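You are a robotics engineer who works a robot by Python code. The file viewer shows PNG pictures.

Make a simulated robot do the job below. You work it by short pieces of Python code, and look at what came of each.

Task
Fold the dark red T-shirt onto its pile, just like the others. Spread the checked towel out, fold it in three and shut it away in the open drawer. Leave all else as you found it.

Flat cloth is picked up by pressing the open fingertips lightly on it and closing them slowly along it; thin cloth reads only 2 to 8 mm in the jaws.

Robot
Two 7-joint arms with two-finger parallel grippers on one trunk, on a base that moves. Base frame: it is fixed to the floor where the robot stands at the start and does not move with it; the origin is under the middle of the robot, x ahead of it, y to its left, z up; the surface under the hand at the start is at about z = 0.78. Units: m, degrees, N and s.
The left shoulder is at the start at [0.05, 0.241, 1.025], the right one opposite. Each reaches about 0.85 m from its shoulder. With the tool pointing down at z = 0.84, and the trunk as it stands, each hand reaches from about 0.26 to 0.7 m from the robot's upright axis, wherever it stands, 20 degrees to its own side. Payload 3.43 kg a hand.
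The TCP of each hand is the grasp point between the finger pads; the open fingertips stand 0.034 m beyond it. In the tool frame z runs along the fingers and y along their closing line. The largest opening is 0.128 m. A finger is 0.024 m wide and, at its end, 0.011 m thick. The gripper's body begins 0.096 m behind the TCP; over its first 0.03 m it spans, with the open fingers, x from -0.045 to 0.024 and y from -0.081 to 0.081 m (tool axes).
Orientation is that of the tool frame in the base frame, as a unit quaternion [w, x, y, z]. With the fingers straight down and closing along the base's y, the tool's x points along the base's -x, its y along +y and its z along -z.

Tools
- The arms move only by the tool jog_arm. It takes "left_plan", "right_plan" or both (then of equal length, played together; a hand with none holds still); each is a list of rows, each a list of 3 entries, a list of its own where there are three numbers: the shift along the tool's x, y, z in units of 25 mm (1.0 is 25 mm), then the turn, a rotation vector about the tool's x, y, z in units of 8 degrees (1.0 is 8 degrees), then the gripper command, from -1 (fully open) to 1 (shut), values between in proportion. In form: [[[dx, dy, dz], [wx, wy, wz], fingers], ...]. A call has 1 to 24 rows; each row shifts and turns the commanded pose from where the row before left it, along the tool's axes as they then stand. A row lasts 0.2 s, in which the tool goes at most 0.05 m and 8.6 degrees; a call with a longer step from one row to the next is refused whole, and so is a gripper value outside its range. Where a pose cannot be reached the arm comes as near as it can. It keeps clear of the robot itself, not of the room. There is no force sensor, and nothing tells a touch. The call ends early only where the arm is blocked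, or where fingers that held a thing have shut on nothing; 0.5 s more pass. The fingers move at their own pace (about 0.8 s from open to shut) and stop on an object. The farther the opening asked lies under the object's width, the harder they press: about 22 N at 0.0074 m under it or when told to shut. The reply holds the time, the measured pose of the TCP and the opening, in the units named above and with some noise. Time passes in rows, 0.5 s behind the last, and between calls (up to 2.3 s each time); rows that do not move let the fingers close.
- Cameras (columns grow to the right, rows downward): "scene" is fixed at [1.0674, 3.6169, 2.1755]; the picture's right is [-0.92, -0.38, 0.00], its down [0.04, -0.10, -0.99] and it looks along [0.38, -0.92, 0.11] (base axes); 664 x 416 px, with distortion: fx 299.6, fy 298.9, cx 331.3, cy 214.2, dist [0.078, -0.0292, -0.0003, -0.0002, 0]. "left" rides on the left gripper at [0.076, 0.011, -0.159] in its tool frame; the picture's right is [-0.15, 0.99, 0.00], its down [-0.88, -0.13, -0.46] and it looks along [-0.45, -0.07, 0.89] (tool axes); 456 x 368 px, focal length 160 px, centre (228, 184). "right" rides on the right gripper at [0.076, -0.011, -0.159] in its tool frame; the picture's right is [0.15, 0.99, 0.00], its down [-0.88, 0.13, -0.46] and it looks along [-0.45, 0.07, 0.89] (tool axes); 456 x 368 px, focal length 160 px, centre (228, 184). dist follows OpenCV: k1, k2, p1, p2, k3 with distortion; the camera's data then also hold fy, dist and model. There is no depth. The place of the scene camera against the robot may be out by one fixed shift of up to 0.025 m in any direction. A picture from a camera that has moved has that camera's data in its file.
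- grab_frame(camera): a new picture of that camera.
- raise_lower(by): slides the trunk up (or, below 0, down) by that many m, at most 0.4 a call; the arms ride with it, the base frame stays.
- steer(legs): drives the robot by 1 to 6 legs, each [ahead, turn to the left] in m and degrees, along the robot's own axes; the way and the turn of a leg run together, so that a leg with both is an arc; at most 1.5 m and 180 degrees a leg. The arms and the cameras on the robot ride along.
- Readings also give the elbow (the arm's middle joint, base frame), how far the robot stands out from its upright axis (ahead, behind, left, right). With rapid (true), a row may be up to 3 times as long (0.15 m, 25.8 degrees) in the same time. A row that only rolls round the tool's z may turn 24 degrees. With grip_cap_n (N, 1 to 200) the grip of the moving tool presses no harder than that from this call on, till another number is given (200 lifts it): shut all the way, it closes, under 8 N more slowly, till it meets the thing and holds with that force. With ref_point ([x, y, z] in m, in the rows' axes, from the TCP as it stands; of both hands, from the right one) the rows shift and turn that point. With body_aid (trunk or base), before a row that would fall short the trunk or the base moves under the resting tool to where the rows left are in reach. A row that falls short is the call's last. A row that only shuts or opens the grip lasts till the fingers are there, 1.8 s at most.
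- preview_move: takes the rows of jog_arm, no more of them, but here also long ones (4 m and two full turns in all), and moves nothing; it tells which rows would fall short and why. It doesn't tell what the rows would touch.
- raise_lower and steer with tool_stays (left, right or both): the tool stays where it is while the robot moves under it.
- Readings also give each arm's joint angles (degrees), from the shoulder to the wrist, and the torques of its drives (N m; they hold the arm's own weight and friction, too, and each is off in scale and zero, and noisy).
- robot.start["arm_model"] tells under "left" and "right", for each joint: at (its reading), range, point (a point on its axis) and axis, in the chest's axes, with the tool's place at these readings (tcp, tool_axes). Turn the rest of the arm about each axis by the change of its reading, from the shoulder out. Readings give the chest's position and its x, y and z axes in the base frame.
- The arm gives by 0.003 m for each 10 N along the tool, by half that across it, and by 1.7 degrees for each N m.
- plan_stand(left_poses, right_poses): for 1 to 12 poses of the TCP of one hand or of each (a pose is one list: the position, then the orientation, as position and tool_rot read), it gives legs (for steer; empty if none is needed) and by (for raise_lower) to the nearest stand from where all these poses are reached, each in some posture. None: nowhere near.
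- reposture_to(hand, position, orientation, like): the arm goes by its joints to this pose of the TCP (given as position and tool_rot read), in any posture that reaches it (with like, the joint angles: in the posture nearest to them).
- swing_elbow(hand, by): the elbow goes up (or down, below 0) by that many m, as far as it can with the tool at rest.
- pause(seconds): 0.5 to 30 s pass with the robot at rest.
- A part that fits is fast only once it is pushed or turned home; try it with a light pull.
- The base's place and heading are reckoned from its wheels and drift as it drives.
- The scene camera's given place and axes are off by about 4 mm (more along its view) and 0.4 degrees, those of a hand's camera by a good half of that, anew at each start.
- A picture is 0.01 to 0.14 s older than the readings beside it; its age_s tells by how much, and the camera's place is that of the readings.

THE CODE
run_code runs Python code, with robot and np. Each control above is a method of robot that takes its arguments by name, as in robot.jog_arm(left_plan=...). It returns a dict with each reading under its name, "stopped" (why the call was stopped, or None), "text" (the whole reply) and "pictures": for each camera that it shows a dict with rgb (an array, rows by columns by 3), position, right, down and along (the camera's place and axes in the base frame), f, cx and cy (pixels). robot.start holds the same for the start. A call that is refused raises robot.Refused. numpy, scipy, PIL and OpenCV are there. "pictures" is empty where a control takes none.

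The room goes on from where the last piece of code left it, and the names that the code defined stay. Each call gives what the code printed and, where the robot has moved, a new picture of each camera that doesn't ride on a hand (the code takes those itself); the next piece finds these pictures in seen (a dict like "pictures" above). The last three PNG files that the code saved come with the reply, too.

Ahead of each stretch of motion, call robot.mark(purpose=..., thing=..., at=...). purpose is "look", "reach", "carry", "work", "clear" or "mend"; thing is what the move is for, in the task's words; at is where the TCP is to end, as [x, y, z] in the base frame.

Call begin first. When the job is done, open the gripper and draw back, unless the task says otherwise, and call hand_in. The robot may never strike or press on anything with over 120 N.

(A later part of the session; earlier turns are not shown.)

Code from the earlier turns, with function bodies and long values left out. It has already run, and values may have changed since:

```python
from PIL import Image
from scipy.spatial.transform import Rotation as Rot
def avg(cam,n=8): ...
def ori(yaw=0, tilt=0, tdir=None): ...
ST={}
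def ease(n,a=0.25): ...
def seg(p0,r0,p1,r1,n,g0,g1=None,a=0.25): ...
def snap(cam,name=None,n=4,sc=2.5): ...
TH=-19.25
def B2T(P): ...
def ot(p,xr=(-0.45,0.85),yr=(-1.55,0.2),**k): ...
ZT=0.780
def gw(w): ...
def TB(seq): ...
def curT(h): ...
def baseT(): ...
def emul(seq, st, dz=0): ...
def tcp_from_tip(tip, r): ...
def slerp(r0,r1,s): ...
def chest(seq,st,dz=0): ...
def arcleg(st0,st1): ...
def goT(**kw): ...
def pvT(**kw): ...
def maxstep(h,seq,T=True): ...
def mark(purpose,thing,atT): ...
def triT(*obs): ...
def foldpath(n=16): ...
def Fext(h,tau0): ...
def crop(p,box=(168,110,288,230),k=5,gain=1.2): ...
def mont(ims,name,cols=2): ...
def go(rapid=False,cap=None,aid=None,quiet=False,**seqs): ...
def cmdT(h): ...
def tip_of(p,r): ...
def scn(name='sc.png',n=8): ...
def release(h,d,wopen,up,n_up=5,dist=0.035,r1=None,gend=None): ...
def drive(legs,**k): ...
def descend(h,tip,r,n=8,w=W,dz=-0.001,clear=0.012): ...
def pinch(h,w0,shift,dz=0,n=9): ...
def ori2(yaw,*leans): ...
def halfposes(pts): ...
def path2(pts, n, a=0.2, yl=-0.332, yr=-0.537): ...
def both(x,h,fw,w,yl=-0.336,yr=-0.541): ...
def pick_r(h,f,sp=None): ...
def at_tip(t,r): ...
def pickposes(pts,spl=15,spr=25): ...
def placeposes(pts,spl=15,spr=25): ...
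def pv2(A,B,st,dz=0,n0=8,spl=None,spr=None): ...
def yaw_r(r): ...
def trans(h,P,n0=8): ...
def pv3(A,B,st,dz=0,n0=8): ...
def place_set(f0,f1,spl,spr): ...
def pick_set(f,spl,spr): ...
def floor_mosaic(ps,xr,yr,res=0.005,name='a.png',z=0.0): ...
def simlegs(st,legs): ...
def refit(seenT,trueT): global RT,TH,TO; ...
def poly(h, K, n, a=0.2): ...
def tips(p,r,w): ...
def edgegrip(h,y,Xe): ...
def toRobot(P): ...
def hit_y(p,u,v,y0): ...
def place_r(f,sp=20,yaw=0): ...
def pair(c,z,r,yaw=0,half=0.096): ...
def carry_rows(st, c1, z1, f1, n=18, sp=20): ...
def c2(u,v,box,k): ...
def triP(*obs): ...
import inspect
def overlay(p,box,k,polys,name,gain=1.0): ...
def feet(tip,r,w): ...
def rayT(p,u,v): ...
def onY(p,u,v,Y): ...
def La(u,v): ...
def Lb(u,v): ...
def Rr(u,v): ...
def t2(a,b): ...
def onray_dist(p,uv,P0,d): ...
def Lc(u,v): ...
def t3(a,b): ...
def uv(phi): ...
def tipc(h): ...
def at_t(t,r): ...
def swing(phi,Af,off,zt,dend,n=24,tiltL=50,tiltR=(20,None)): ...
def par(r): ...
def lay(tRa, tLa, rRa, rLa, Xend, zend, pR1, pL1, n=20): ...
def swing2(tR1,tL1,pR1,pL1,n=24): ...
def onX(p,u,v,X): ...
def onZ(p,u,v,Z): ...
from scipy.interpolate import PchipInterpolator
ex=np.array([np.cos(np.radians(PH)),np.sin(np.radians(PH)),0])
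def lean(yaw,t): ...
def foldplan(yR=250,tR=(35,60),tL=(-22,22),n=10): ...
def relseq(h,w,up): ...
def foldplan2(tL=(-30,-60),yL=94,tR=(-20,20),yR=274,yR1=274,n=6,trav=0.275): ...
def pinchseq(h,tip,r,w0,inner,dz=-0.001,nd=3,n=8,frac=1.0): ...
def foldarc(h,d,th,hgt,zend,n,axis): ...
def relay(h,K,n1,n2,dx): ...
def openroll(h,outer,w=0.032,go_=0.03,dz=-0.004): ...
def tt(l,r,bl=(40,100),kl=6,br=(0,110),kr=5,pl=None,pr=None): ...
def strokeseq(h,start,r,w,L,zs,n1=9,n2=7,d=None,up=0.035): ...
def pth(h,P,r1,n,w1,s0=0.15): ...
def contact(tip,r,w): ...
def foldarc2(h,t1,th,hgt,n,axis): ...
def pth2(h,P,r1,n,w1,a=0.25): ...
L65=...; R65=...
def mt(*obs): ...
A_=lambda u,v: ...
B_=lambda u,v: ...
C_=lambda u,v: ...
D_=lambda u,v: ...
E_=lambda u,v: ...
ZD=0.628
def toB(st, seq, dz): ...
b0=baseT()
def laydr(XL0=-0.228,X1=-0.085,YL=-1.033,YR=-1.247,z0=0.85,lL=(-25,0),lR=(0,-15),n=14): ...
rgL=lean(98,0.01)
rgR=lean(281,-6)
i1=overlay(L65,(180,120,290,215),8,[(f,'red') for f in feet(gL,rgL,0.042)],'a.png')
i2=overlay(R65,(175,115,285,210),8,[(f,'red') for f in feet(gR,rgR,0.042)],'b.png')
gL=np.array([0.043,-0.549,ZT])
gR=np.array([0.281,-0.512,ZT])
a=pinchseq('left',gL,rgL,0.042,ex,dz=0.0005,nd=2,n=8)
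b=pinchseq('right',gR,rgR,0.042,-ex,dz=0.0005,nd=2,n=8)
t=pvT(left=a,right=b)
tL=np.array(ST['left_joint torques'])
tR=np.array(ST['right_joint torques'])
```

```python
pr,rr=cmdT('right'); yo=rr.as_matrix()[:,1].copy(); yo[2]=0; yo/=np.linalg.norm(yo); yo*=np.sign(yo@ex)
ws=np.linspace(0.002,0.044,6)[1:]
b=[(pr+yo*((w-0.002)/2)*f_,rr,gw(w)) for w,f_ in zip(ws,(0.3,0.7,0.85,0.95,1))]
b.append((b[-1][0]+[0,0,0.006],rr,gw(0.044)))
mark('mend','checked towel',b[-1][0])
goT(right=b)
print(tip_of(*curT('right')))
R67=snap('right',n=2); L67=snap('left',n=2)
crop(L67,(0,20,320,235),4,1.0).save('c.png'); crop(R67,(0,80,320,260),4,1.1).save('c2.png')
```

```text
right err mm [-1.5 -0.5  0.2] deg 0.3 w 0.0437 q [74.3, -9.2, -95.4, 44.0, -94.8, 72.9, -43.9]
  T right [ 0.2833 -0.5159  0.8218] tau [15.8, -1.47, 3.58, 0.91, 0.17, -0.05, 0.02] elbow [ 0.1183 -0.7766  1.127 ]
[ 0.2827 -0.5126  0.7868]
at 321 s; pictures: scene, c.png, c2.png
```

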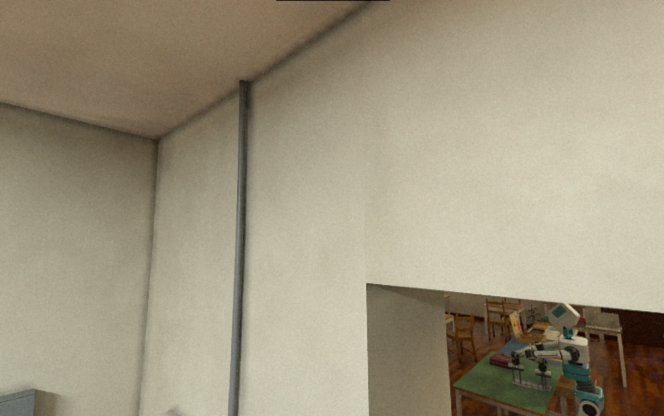

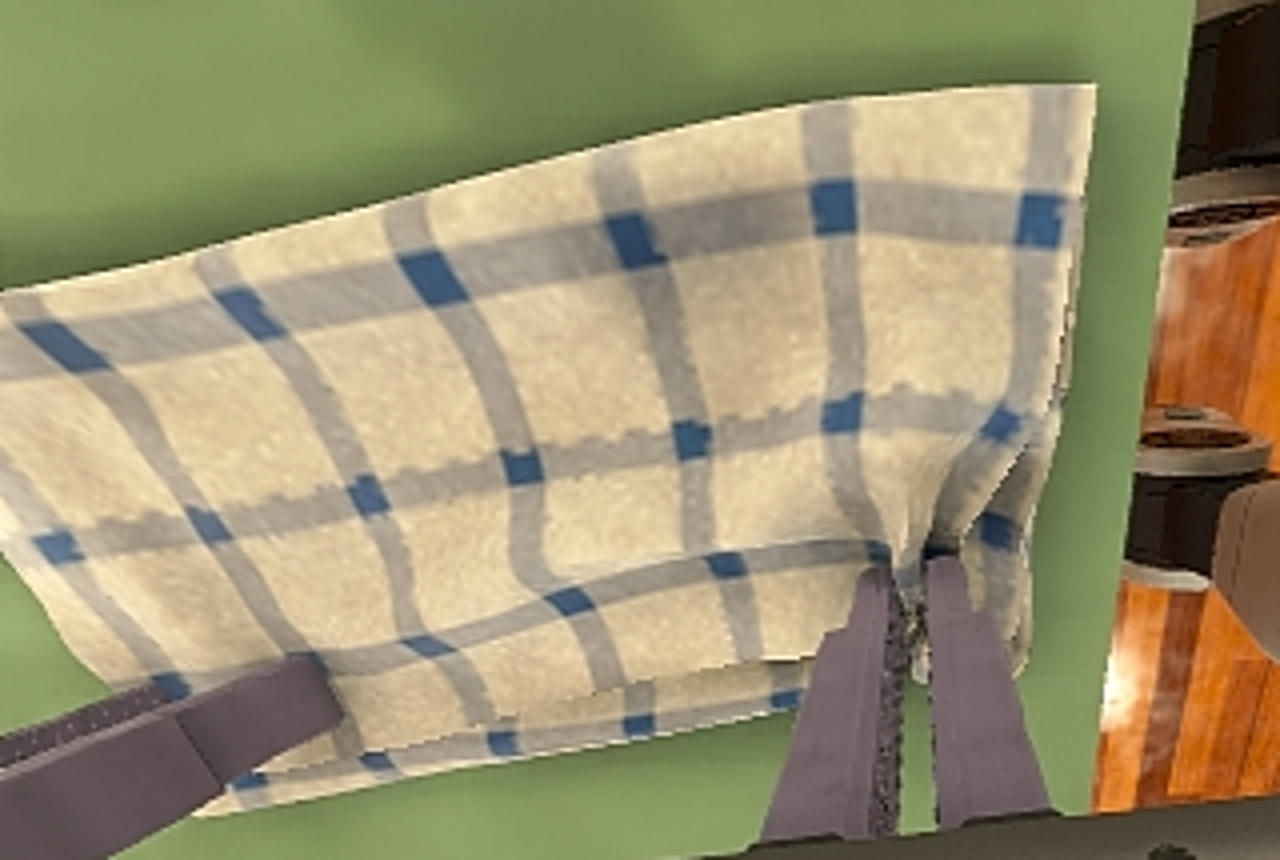

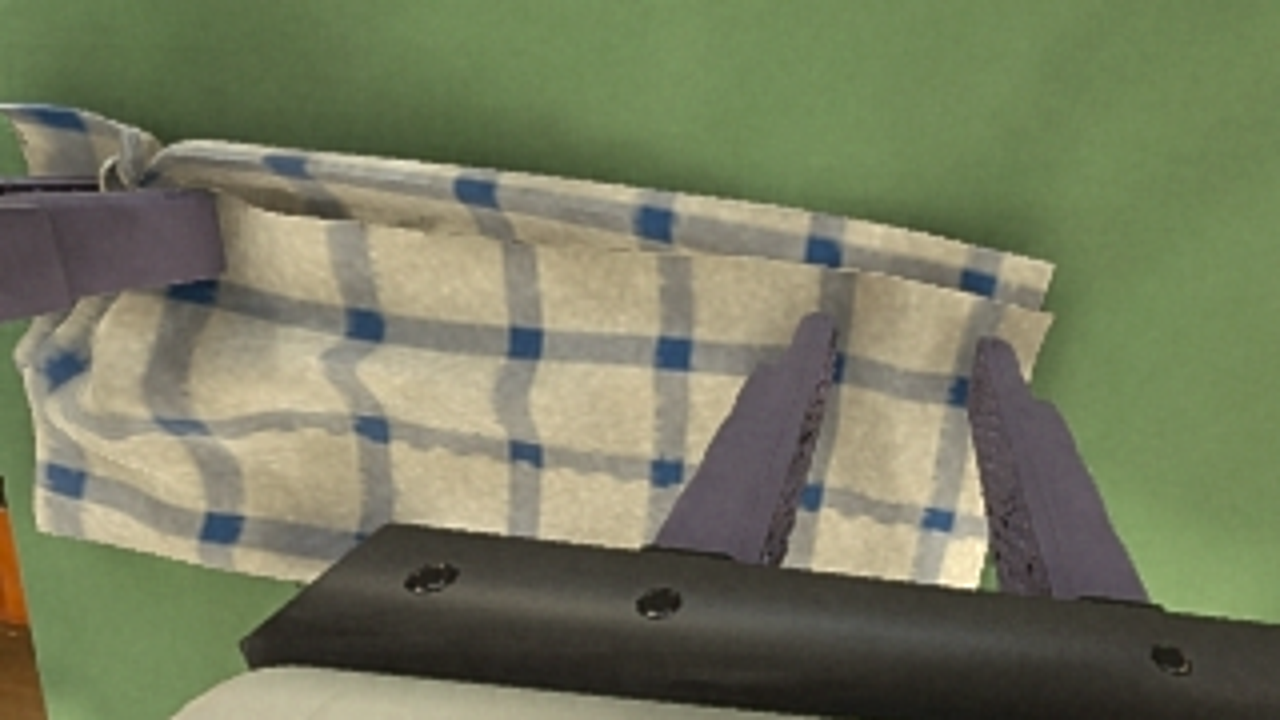

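```python
e11=np.array([-np.sin(np.radians(11)),np.cos(np.radians(11)),0])
r2=Rot.from_rotvec(e11*np.radians(-0.7))*lean(281,-3); print(r2.as_matrix()[:,1], curT('right')[1].as_matrix()[:,1])
gR=np.array([0.281,-0.512,ZT])
p=tcp_from_tip(gR+[0,0,-0.0022],r2)
b=[(p+[0,0,0.005],r2,gw(0.044)),(p,r2,gw(0.044)),(p,r2,gw(0.044))]
ws=list(np.linspace(0.044,0.008,8)[1:])+[0,0,0]; fr=[0]+list(np.linspace(0,1,8)[1:])+[1,1]
b+=[(p-yo*0.017*f,r2,gw(w)) for w,f in zip(ws,fr)]
t=pvT(right=b); print(t)
tR=np.array(ST['right_joint torques'])
mark('mend','checked towel',b[-1][0])
goT(right=b)
print(Fext('right',tR),tip_of(*curT('right')))
R68=snap('right',n=2); L68=snap('left',n=2)
crop(L68,(0,20,320,235),4,1.0).save('c.png'); crop(R68,(0,80,320,260),4,1.1).save('c2.png')
```

```text
[0.9816 0.1908 0.0122] [ 0.9813  0.1924 -0.0013]
every row is in reach
right err mm [ 0.7 -0.5  5.1] deg 0.5 w 0.0111 q [74.7, -7.7, -97.9, 51.4, -97.6, 73.0, -37.0]
  T right [ 0.2651 -0.5173  0.8175] tau [10.02, -1.99, 1.65, 0.52, 0.71, 0.46, -0.02] elbow [ 0.1209 -0.7841  1.127 ]
[ 1.7007 -1.1645 10.7026] [ 0.2654 -0.5154  0.7829]
at 324 s; pictures: scene, c.png, c2.png
```

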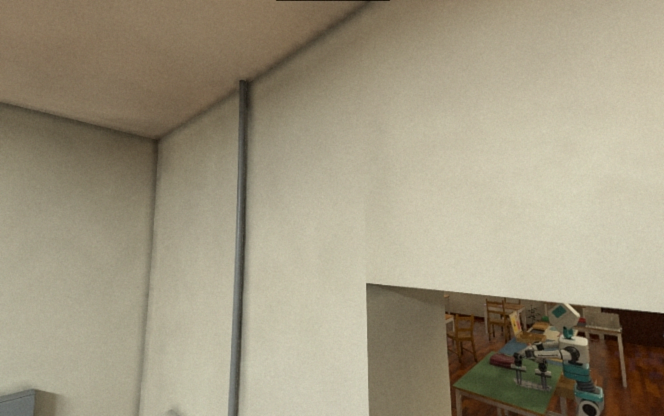

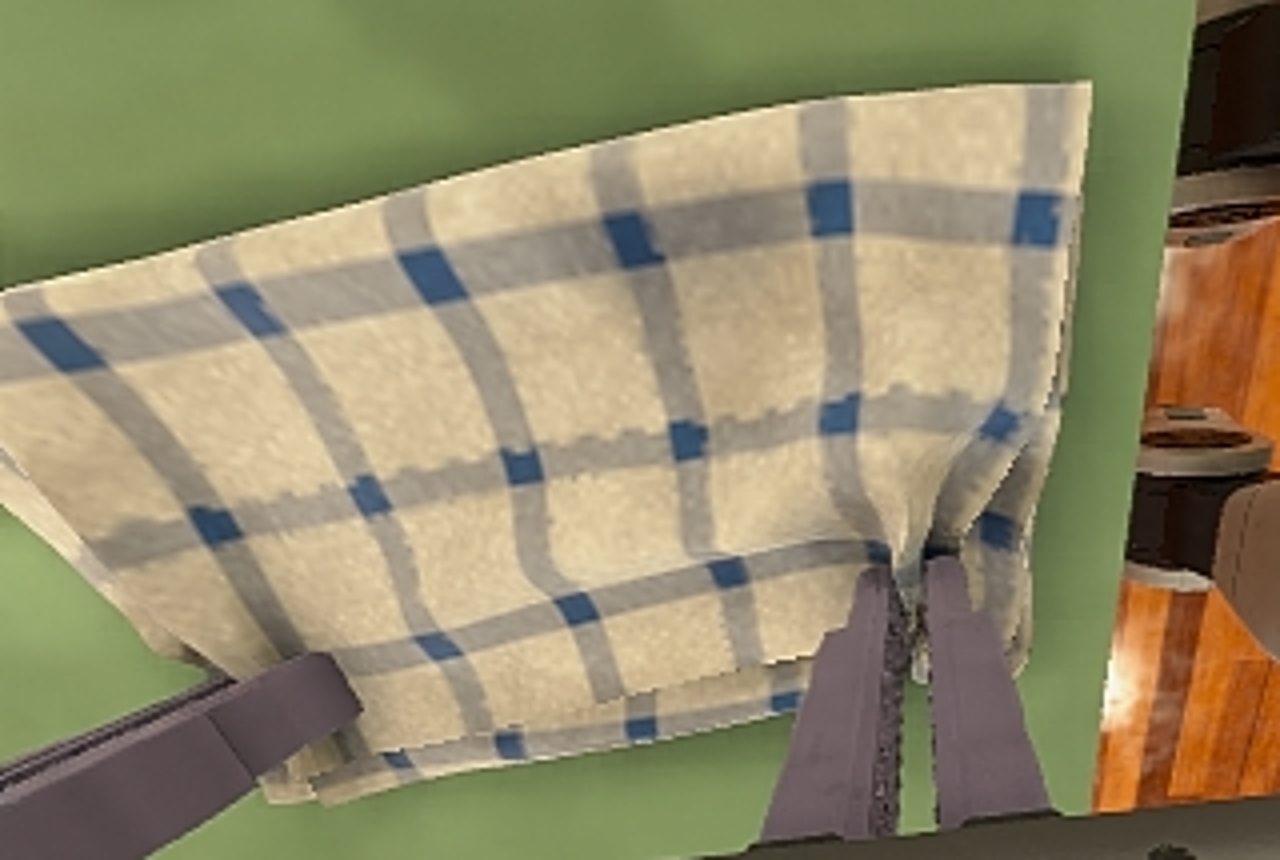

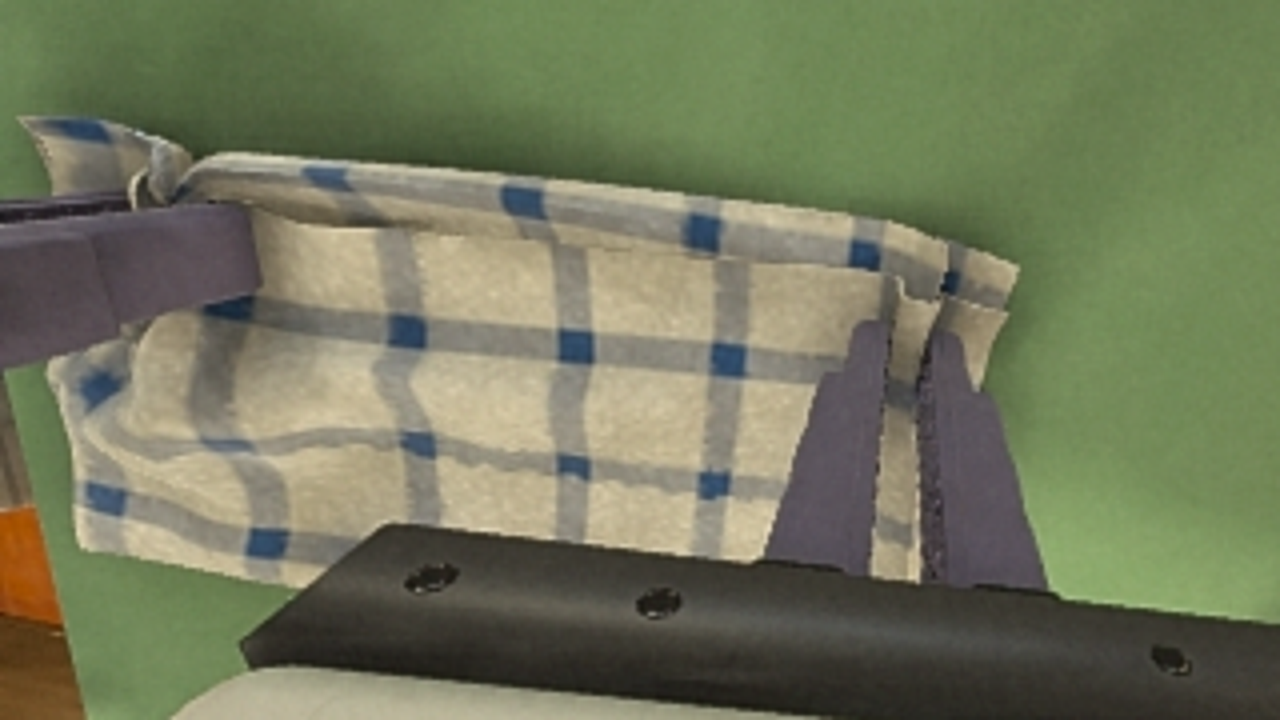

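```python
A,B=laydr(YL=-1.043,YR=-1.251,n=8,lL=(-25,0),lR=(3,-3)); st=(b0[0],b0[1],-65)
A1=toB(st,A,-0.17);B1=toB(st,B,-0.17)
tl=tip_of(*cmdT('left')); tr=tip_of(*cmdT('right')); tl[2]=tr[2]=0.783
tl1=tip_of(*A1[0][:2]); tr1=tip_of(*B1[0][:2]); print(tl,tr,tl1,tr1,np.linalg.norm(tl-tr),np.linalg.norm(tl1-tr1))
m0=(tl+tr)/2; m1=(tl1+tr1)/2; a0=np.arctan2(*(tr-tl)[1::-1]); a1=np.arctan2(*(tr1-tl1)[1::-1]); d0=np.linalg.norm(tr-tl); d1=0.209
P=np.array([m0,m0+[0.003,-0.012,0.05],m0+[0.012,-0.05,0.125],m0+[0.035,-0.13,0.20],m1]); dd=np.r_[0,np.cumsum(np.linalg.norm(np.diff(P,axis=0),axis=1))]; f=PchipInterpolator(dd/dd[-1],P)
rl0=cmdT('left')[1]; rr0=cmdT('right')[1]; a=[];b=[]
for s_ in ease(17,0.3):
    k=np.clip((s_-0.25)/0.75,0,1); k=k*k*(3-2*k); an=a0+(a1-a0)*k; e=np.array([np.cos(an),np.sin(an),0])*(d0+(d1-d0)*min(1,3*s_))/2
    Rk=Rot.from_euler('z',(a1-a0)*k); Ri=Rot.from_euler('z',-(a1-a0))
    rl=Rk*slerp(rl0,Ri*A1[0][1],s_); rr=Rk*slerp(rr0,Ri*B1[0][1],s_)
    a.append((tcp_from_tip(f(s_)-e,rl),rl,1)); b.append((tcp_from_tip(f(s_)+e,rr),rr,1))
t=pvT(left=a,right=b); print(t,maxstep('left',a),maxstep('right',b))
if 'every' in t and 'short' not in t:
    mark('carry','checked towel',b[-1][0])
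    goT(left=a,right=b)
    R69=snap('right','r69.png',n=1); L69=snap('left','l69.png',n=1)
    S=avg('scene',4); crop(S,(485,315,590,400),10,1.6).save('sc.png')
```

```text
[ 0.0608 -0.5465  0.783 ] [ 0.2643 -0.5152  0.783 ] [ 0.1598 -0.7743  1.02  ] [ 0.3534 -0.8504  1.02  ] 0.2058732644302583 0.20799999999999985
every row is in reach (np.float64(0.031219481170137953), np.float64(4.826489798883889)) (np.float64(0.03757352297657574), np.float64(4.695193588026492))
left err mm [ 1.1 -0.8 -1.4] deg 0.1 w 0.0038 q [93.6, -0.2, -83.9, 79.4, -73.3, 76.2, -35.6]
right err mm [-0.5 -0.8  0.3] deg 0.3 w 0.0107 q [98.0, 33.3, -89.0, 66.3, -87.7, 99.9, -32.2]
  T left [ 0.1659 -0.7611  1.0545] tau [14.53, -0.32, 6.52, -0.03, 0.15, -0.31, 0.07] elbow [ 0.1141 -0.3832  1.233 ]
  T right [ 0.3543 -0.8499  1.0549] tau [16.02, -0.81, 4.79, -0.25, -0.05, 0.02, 0.01] elbow [ 0.108  -1.0003  1.25  ]
at 329 s; pictures: scene, r69.png, l69.png, sc.png
```

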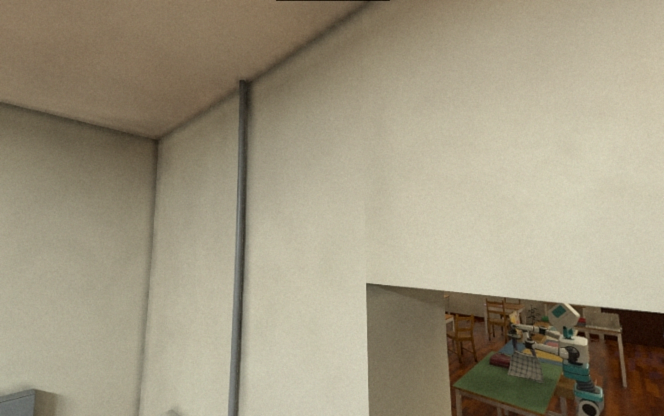

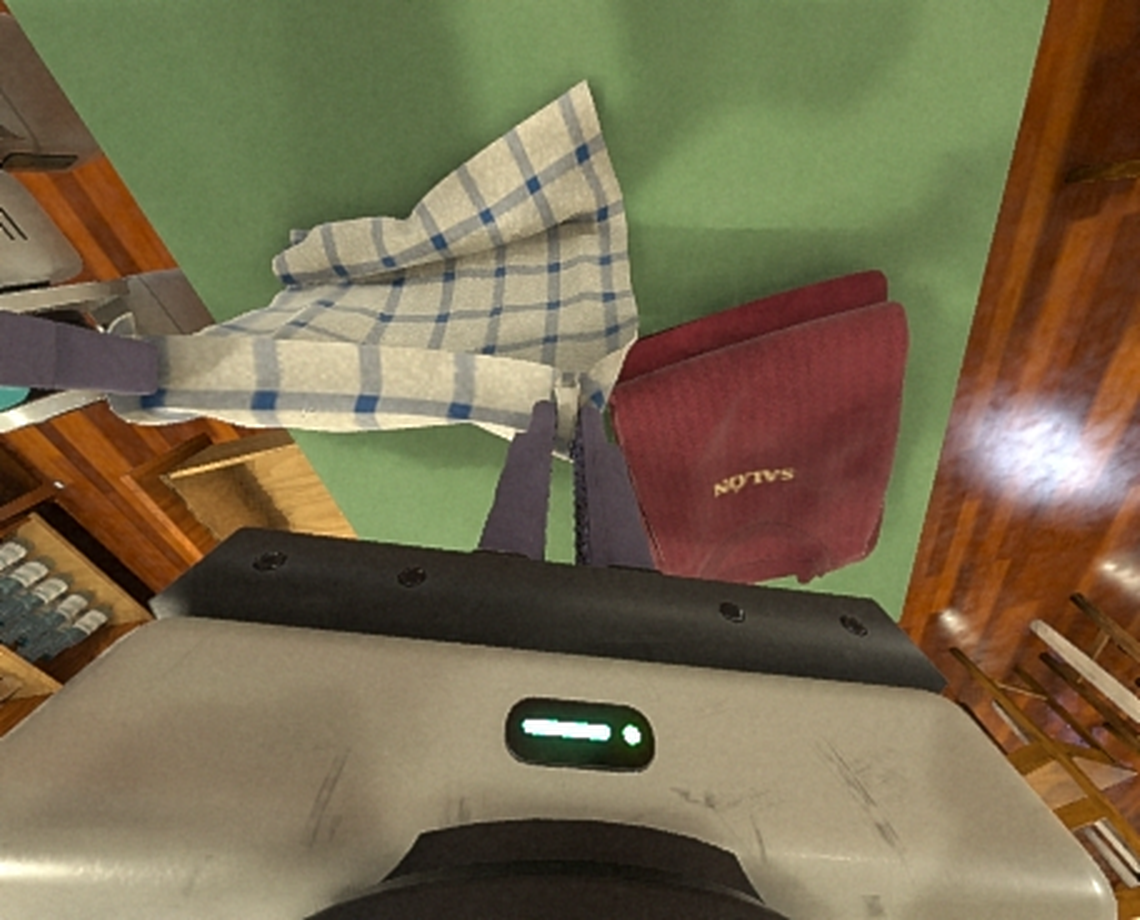

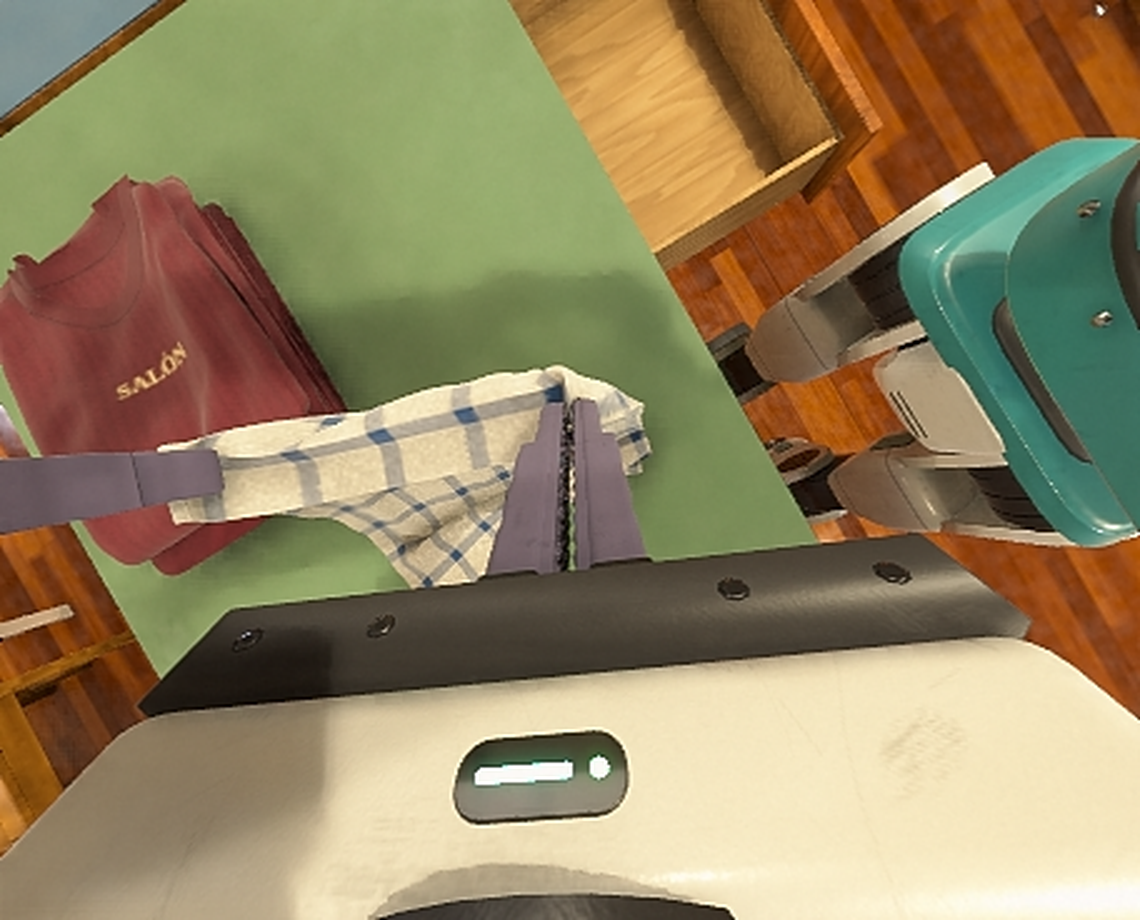

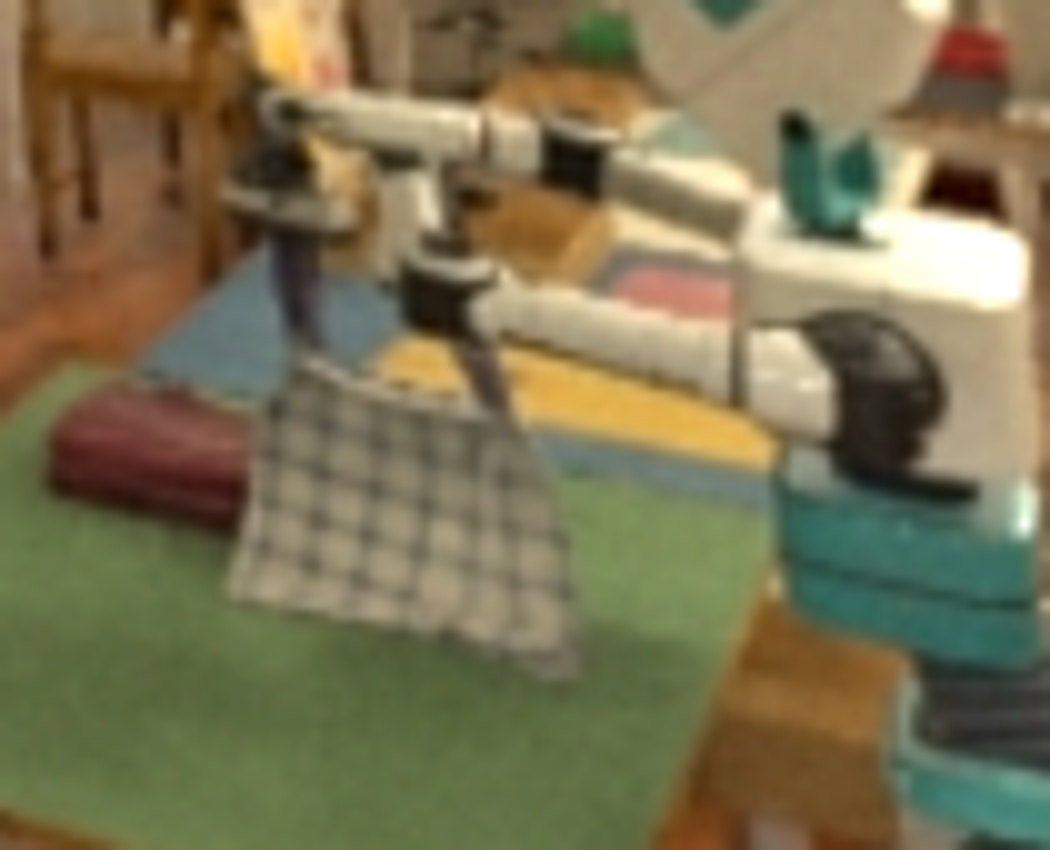

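```python
def two(P,ang1,d1,rl1,rr1,n,a=0.3,k0=0.0):
    # both tips: the middle follows P, the line between them turns to ang1 (deg, left to right) and gets the length d1
    tl=tipc('left'); tr=tipc('right'); m0=(tl+tr)/2; a0=np.arctan2(*(tr-tl)[1::-1]); d0=np.linalg.norm(tr-tl); a1=np.radians(ang1); dz0=(tr-tl)[2]
    P=np.array([m0]+list(P)); dd=np.r_[0,np.cumsum(np.linalg.norm(np.diff(P,axis=0),axis=1))]; f=PchipInterpolator(dd/dd[-1],P)
    rl0=cmdT('left')[1]; rr0=cmdT('right')[1]; A=[];B=[]
    for s_ in ease(n,a):
        k=np.clip((s_-k0)/(1-k0),0,1); an=a0+(a1-a0)*k; e=np.array([np.cos(an),np.sin(an),0])*(d0+(d1-d0)*k)/2+[0,0,dz0/2*(1-k)]
        rl=slerp(rl0,rl1,k); rr=slerp(rr0,rr1,k)
        A.append((at_t(f(s_)-e,rl),rl,1)); B.append((at_t(f(s_)+e,rr),rr,1))
    return A,B
print(tipc('left'),tipc('right'))
for rl1,rr1 in[(ori(90,45,-80),ori(270,30,-40)),(ori(90,45,-70),ori(270,35,-20)),(ori(90,45,-60),ori(270,40,0))]:
    a,b=two([np.array([0.21,-0.79,1.15]),np.array([0.182,-0.83,1.28])],0,0.21,rl1,rr1,14)
    print(pvT(left=a,right=b)[:300],maxstep('left',a),maxstep('right',b))
```

```text
[ 0.1593 -0.7741  1.0251] [ 0.3538 -0.8506  1.0206]
every row is in reach (np.float64(0.02557608808381964), np.float64(2.8260007818141846)) (np.float64(0.026022238216595744), np.float64(3.2506950054605275))
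left hand would fall short: row 13, 14 (row 13: the arm would meet the robot's body; short by 0.004 m and 0.0 degrees; the last pose is in reach with the trunk moved by -0.1 m; with body_aid the robot looks for a place from which the rows are in reach) (np.float64(0.025693269379105873), np.float64(3.0616715966847527)) (np.float64(0.026050285054099138), np.float64(3.7000133967706352))
left hand would fall short: row 11, 12, 13, 14 (row 11: the arm would meet the robot's body; short by 0.017 m and 2.0 degrees; the last pose is in reach with the trunk moved by -0.15 m; with body_aid the robot looks for a place from which the rows are in reach) (np.float64(0.02582063323494689), np.float64(3.3533333785756927)) (np.float64(0.025971704474502772), np.float64(4.174651184515965))
at 329 s; pictures: scene
```

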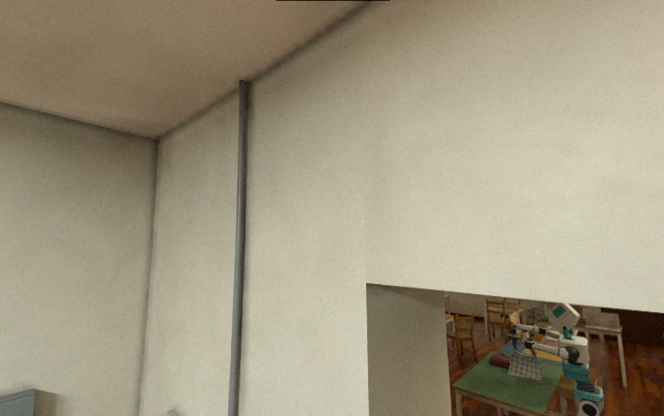

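```python
a,b=two([np.array([0.21,-0.79,1.15]),np.array([0.182,-0.83,1.28])],0,0.21,ori(90,45,-80),ori(270,30,-40),14)
mark('mend','checked towel',b[-1][0])
goT(left=a,right=b)
R70=snap('right','r70.png',n=1); L70=snap('left','l70.png',n=1)
S=avg('scene',4); crop(S,(485,295,590,400),9,1.6).save('sc.png')
```

```text
left err mm [ 0.2 -1.1 -1.4] deg 0.1 w 0.0038 q [118.7, 4.0, -68.1, 95.4, -72.1, 65.5, 10.0]
right err mm [-0.6 -1.   0.3] deg 0.2 w 0.0107 q [144.6, 27.1, -111.5, 84.0, -74.3, 103.4, -40.9]
  T left [ 0.0733 -0.8073  1.3026] tau [10.42, 2.84, 5.69, -2.59, -0.15, -0.88, 0.16] elbow [ 0.0718 -0.3619  1.366 ]
  T right [ 0.2738 -0.8202  1.3097] tau [10.66, -1.7, 3.57, -4.09, -0.63, -0.12, 0.01] elbow [ 0.01   -0.9771  1.438 ]
at 334 s; pictures: scene, r70.png, l70.png, sc.png
```

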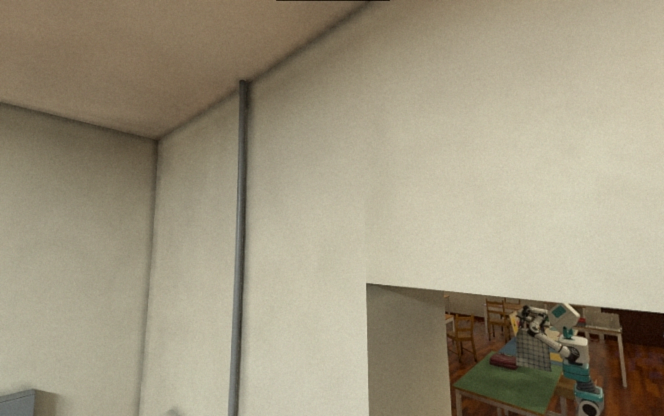

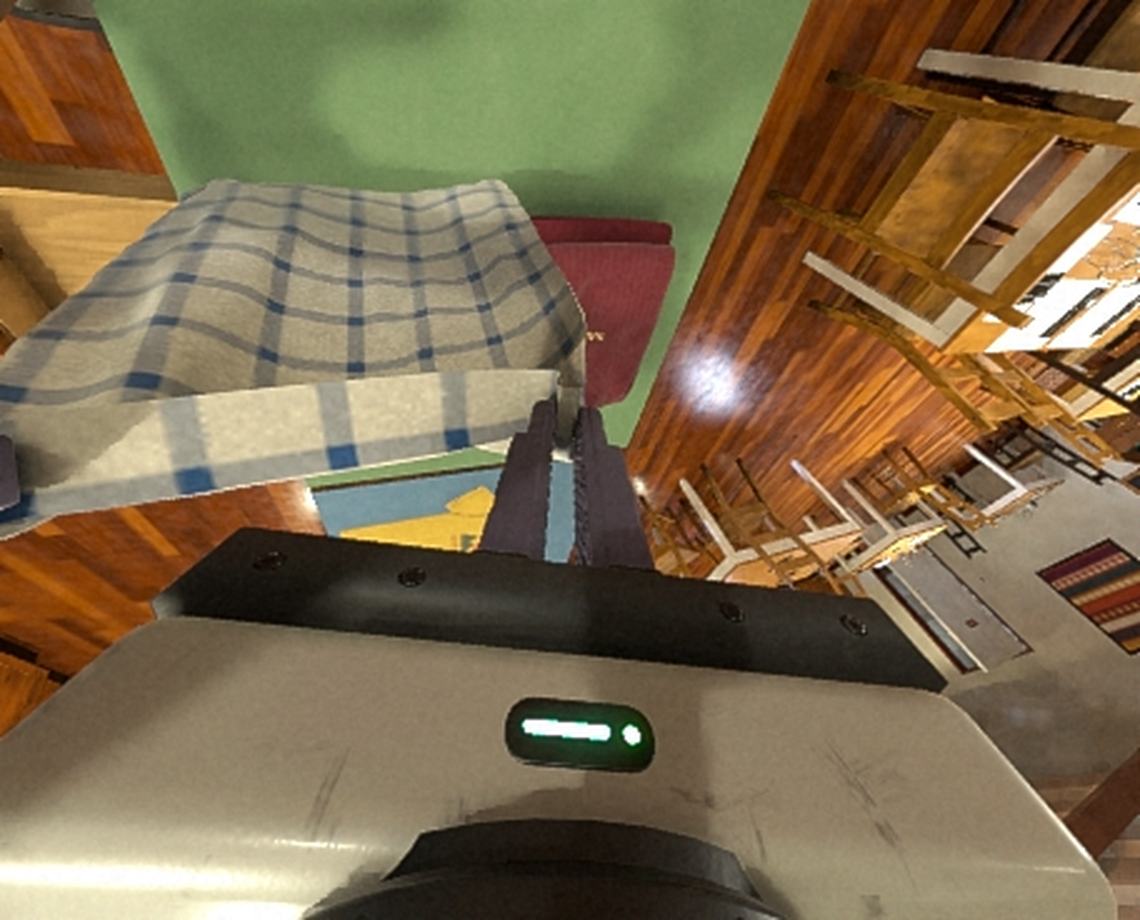

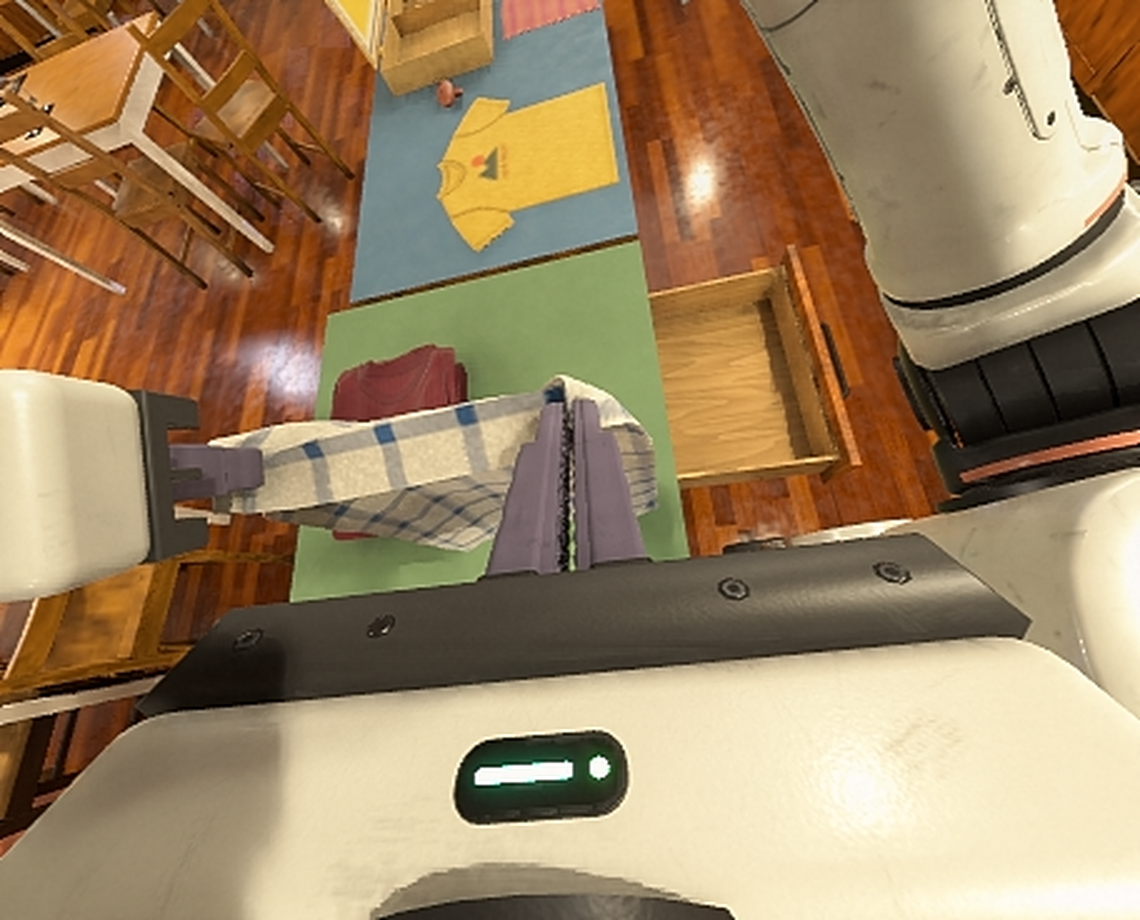

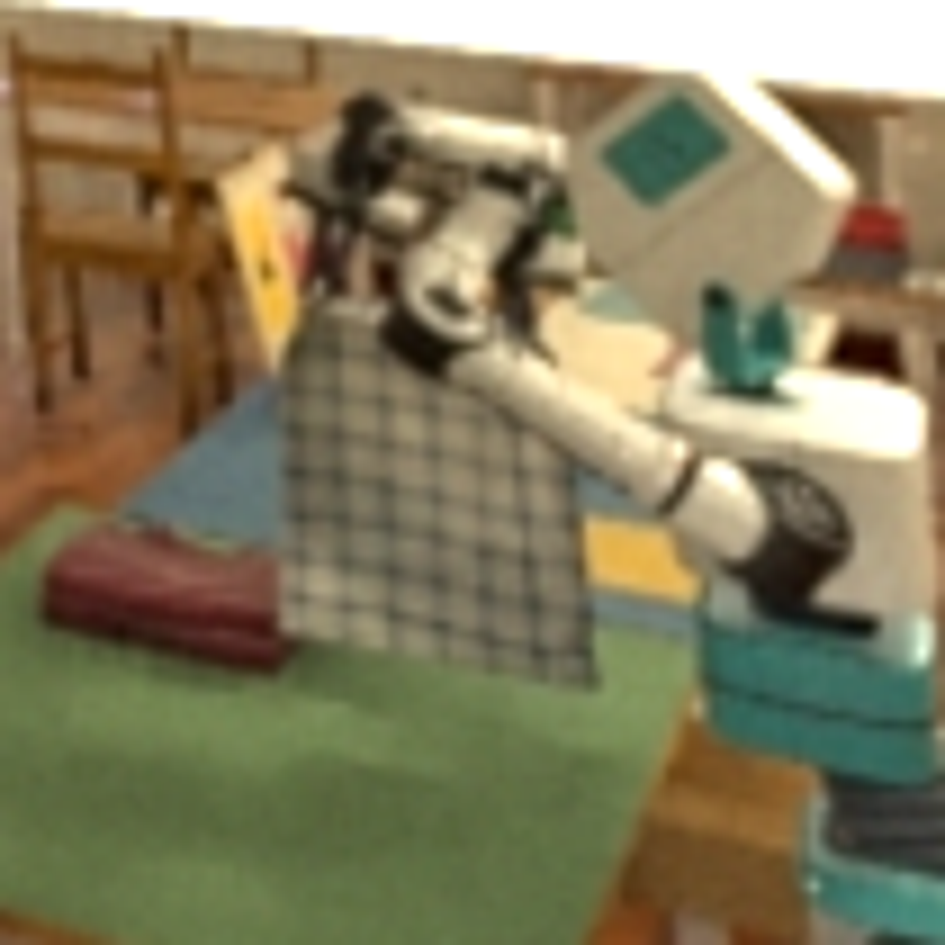

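```python
R71=snap('right',n=2); L71=snap('left',n=2)
mont([crop(R71,(60,55,230,120),6,1.1),crop(L71,(110,170,280,235),6,1.1)],'m.png',1)
print('far',triT((R71,497,180),(L71,470,550)),'near',triT((R71,210,182),(L71,654,505)))
```

```text
far (array([ 0.3318, -0.8148,  0.8864]), np.float64(1.9)) near (array([ 0.0459, -0.867 ,  0.8317]), np.float64(1.9))
at 334 s; pictures: m.png
```

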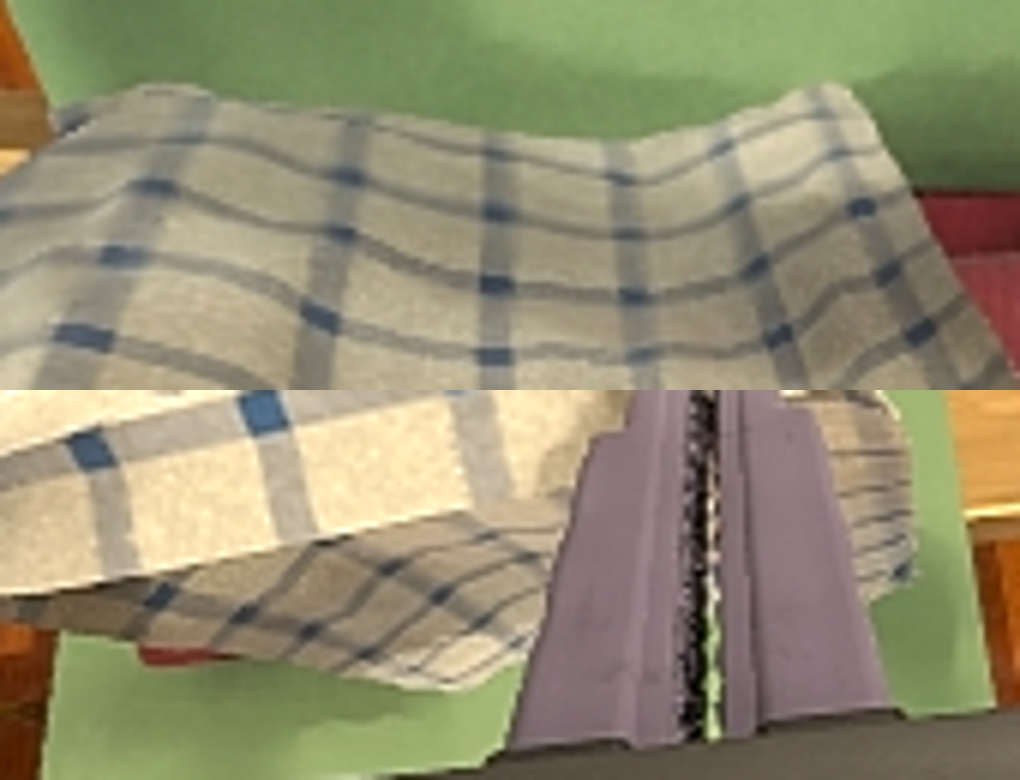

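```python
ok=False
for Yend,rr1 in[(-0.362,lean(262,-35)),(-0.362,lean(255,-35)),(-0.37,lean(255,-38)),(-0.37,lean(248,-38))]:
    P=[np.array([0.182,-0.822,1.235]),np.array([0.182,-0.77,1.172]),np.array([0.182,-0.62,1.022]),np.array([0.182,-0.47,0.872]),np.array([0.182,-0.41,0.816]),np.array([0.182,Yend,0.796])]
    a,b=two(P,0,0.209,lean(90,-15),rr1,24,a=0.22)
    t=pvT(left=a,right=b); print(Yend,t[:300],maxstep('left',a),maxstep('right',b))
    if 'every' in t and 'short' not in t: ok=True; break
if ok:
    mark('mend','checked towel',b[-1][0])
    goT(left=a,right=b)
    R72=snap('right',n=2); L72=snap('left','l72.png',n=2)
    ot(L72,(-0.05,0.45),(-0.9,-0.28),z=0.782,res=0.0007,grid=0.05,name='a.png')
    S=avg('scene',8); crop(S,(500,355,570,400),16,1.5).save('sc.png')
```

```text
-0.362 every row is in reach (np.float64(0.03380217211192802), np.float64(1.5027923373307128)) (np.float64(0.033923986158566566), np.float64(2.889630572929203))
left err mm [ 0.5 -0.2 -1.5] deg 0.2 w 0.0038 q [76.2, 71.9, -107.5, 122.8, -100.6, 55.8, -42.4]
right err mm [-2.3 -1.  -1.3] deg 0.2 w 0.0107 q [72.2, -13.7, -104.1, 40.7, -74.8, 39.2, -33.3]
  T left [ 0.078  -0.3533  0.8273] tau [7.49, 1.26, 4.51, 2.21, -0.04, -0.13, 0.18] elbow [-0.1033 -0.086   1.178 ]
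  T right [ 0.2819 -0.383   0.8226] tau [14.72, -2.4, 3.89, 0.31, 0.33, -0.73, -0.04] elbow [ 0.1072 -0.7539  1.116 ]
at 339 s; pictures: scene, l72.png, a.png, sc.png
```

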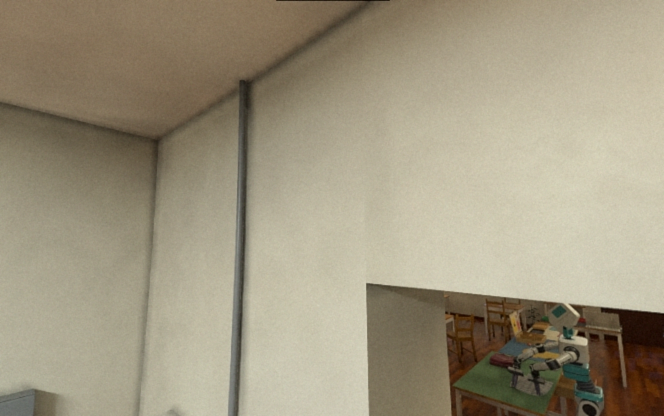

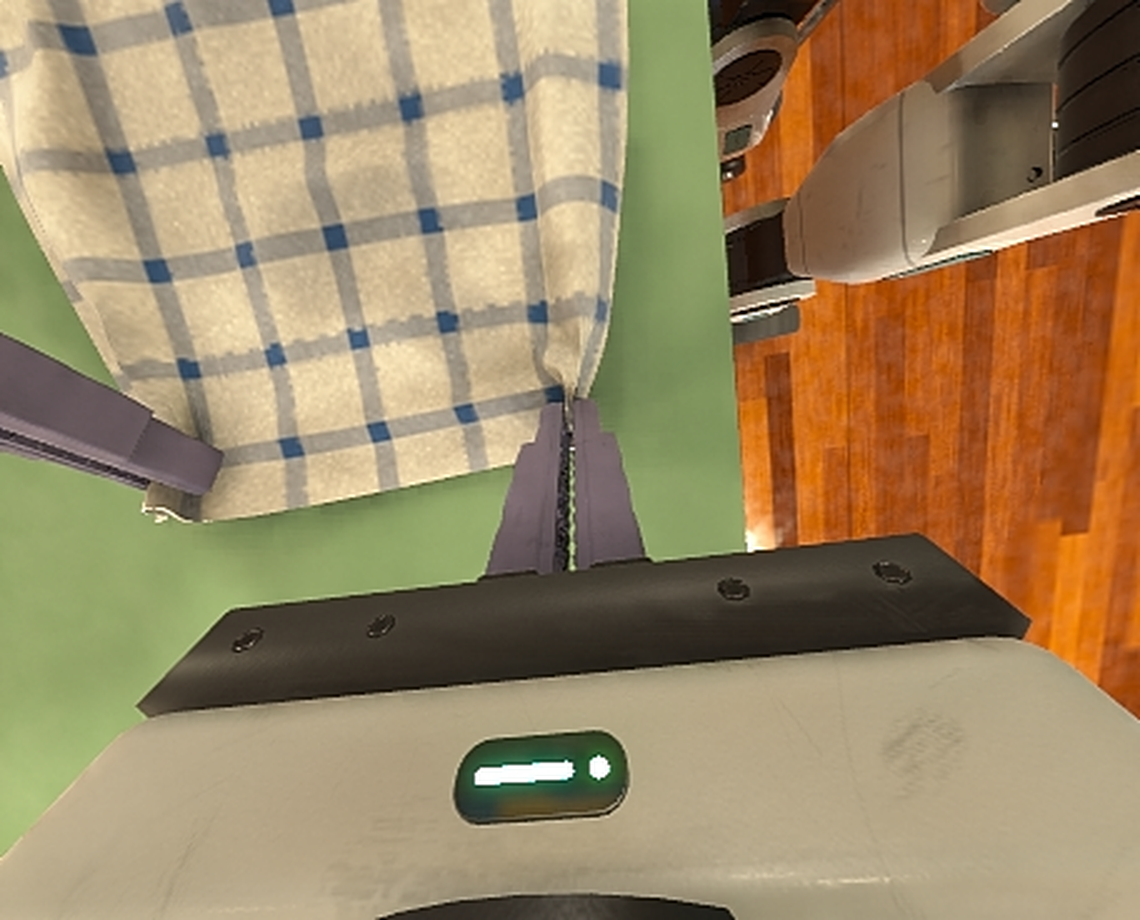

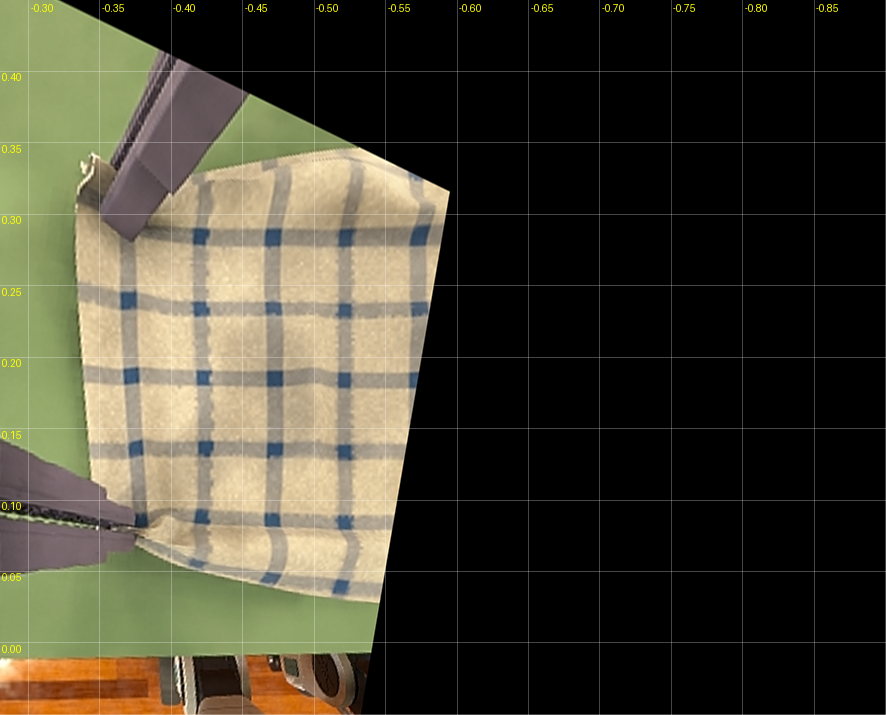

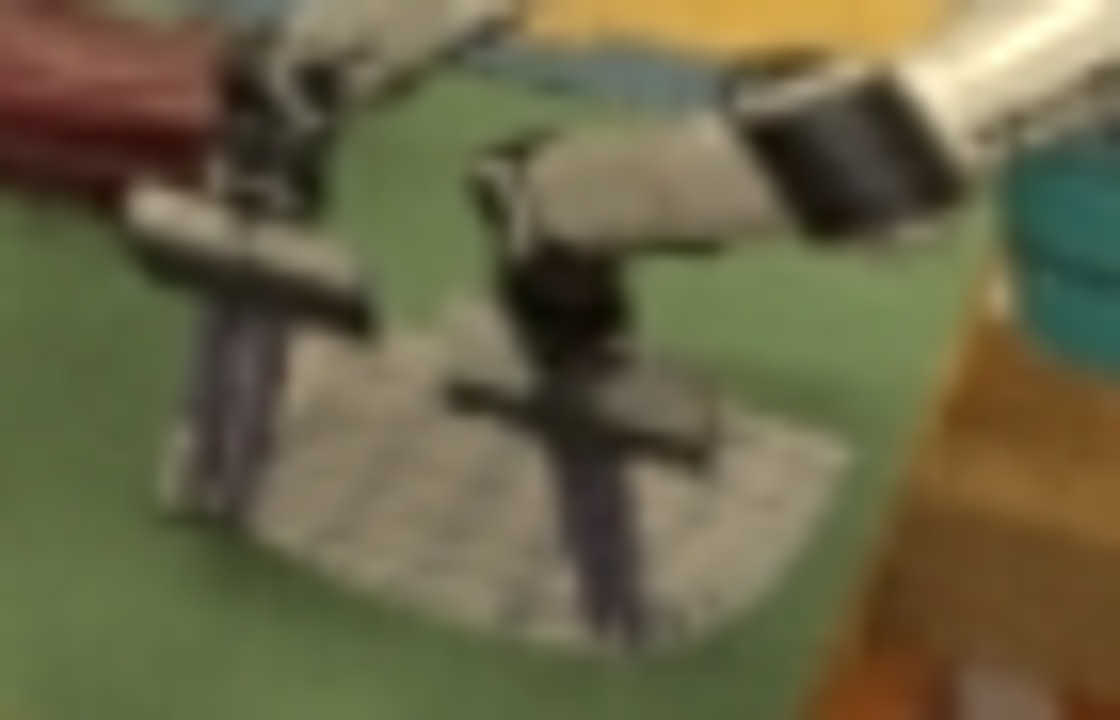

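```python
def revopen(h,outer,w1=0.046,z=ZT+0.0003,n=5):
    p,r=cmdT(h); t=tip_of(p,r); t[2]=z; y=r.as_matrix()[:,1].copy(); y[2]=0; y/=np.linalg.norm(y); y*=np.sign(y@np.array(outer))
    out=[(tcp_from_tip(t+[0,0,0.004],r),r,1),(tcp_from_tip(t,r),r,1)]
    for w,f_ in zip(np.linspace(0.004,w1,n+1)[1:],np.interp(np.arange(n),[0,1,n-1],[0.3,0.7,1])): out.append((tcp_from_tip(t+y*(w-0.004)/2*f_,r),r,gw(w)))
    return out
a=revopen('left',-ex); b=revopen('right',ex,w1=0.05)
hL=np.array([0.050,-0.667,ZT+0.05]); hR=np.array([0.305,-0.667,ZT+0.05])
def cont(sq,P,r1,n,w1,a=0.25,k0=0.08):
    p0,r0,g0=sq[-1]; P=np.array([tip_of(p0,r0)]+list(P)); dd=np.r_[0,np.cumsum(np.linalg.norm(np.diff(P,axis=0),axis=1))]; f=PchipInterpolator(dd/dd[-1],P); out=[]
    for s_,k in zip(ease(n,a),ease(n,0.12)):
        k=np.clip((k-k0)/(1-k0),0,1); rr=slerp(r0,r1,k); out.append((tcp_from_tip(f(s_),rr),rr,g0+(gw(w1)-g0)*k))
    return sq+out
ta=tip_of(*a[-1][:2]); tb=tip_of(*b[-1][:2])
a=cont(a,[ta+[0,-0.004,0.025],ta+[0,-0.06,0.055],hL],ori(180,0),15,0.046); b=cont(b,[tb+[0,-0.004,0.025],tb+[0,-0.06,0.055],hR],ori(180,0),15,0.046)
t=pvT(left=a,right=b); print(t,maxstep('left',a),maxstep('right',b),len(a))
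if 'every' in t and 'short' not in t:
    mark('mend','checked towel',b[-1][0])
    goT(left=a,right=b)
    R73=snap('right','r73.png',n=2); L73=snap('left','l73.png',n=2)
    ot(L73,(-0.05,0.45),(-0.9,-0.28),z=0.782,res=0.0007,grid=0.05,name='a.png')
    ot(R73,(-0.05,0.45),(-0.9,-0.28),z=0.782,res=0.0007,grid=0.05,name='b.png')
    mont([Image.open('a.png'),Image.open('b.png')],'m.png',2)
    Image.open('l73.png').save('l73b.png'); Image.open('r73.png').save('r73b.png')
```

```text
right hand would fall short: row 5, 6, 7 (row 5: the arm would meet the robot's body; short by 0.003 m and 0.0 degrees; another posture of the arm reaches the last pose; with body_aid the robot looks for a place from which the rows are in reach) (np.float64(0.03135217316169427), np.float64(7.21830536512766)) (np.float64(0.029305344009895592), np.float64(6.976410808913017)) 22
at 339 s; pictures: scene
```

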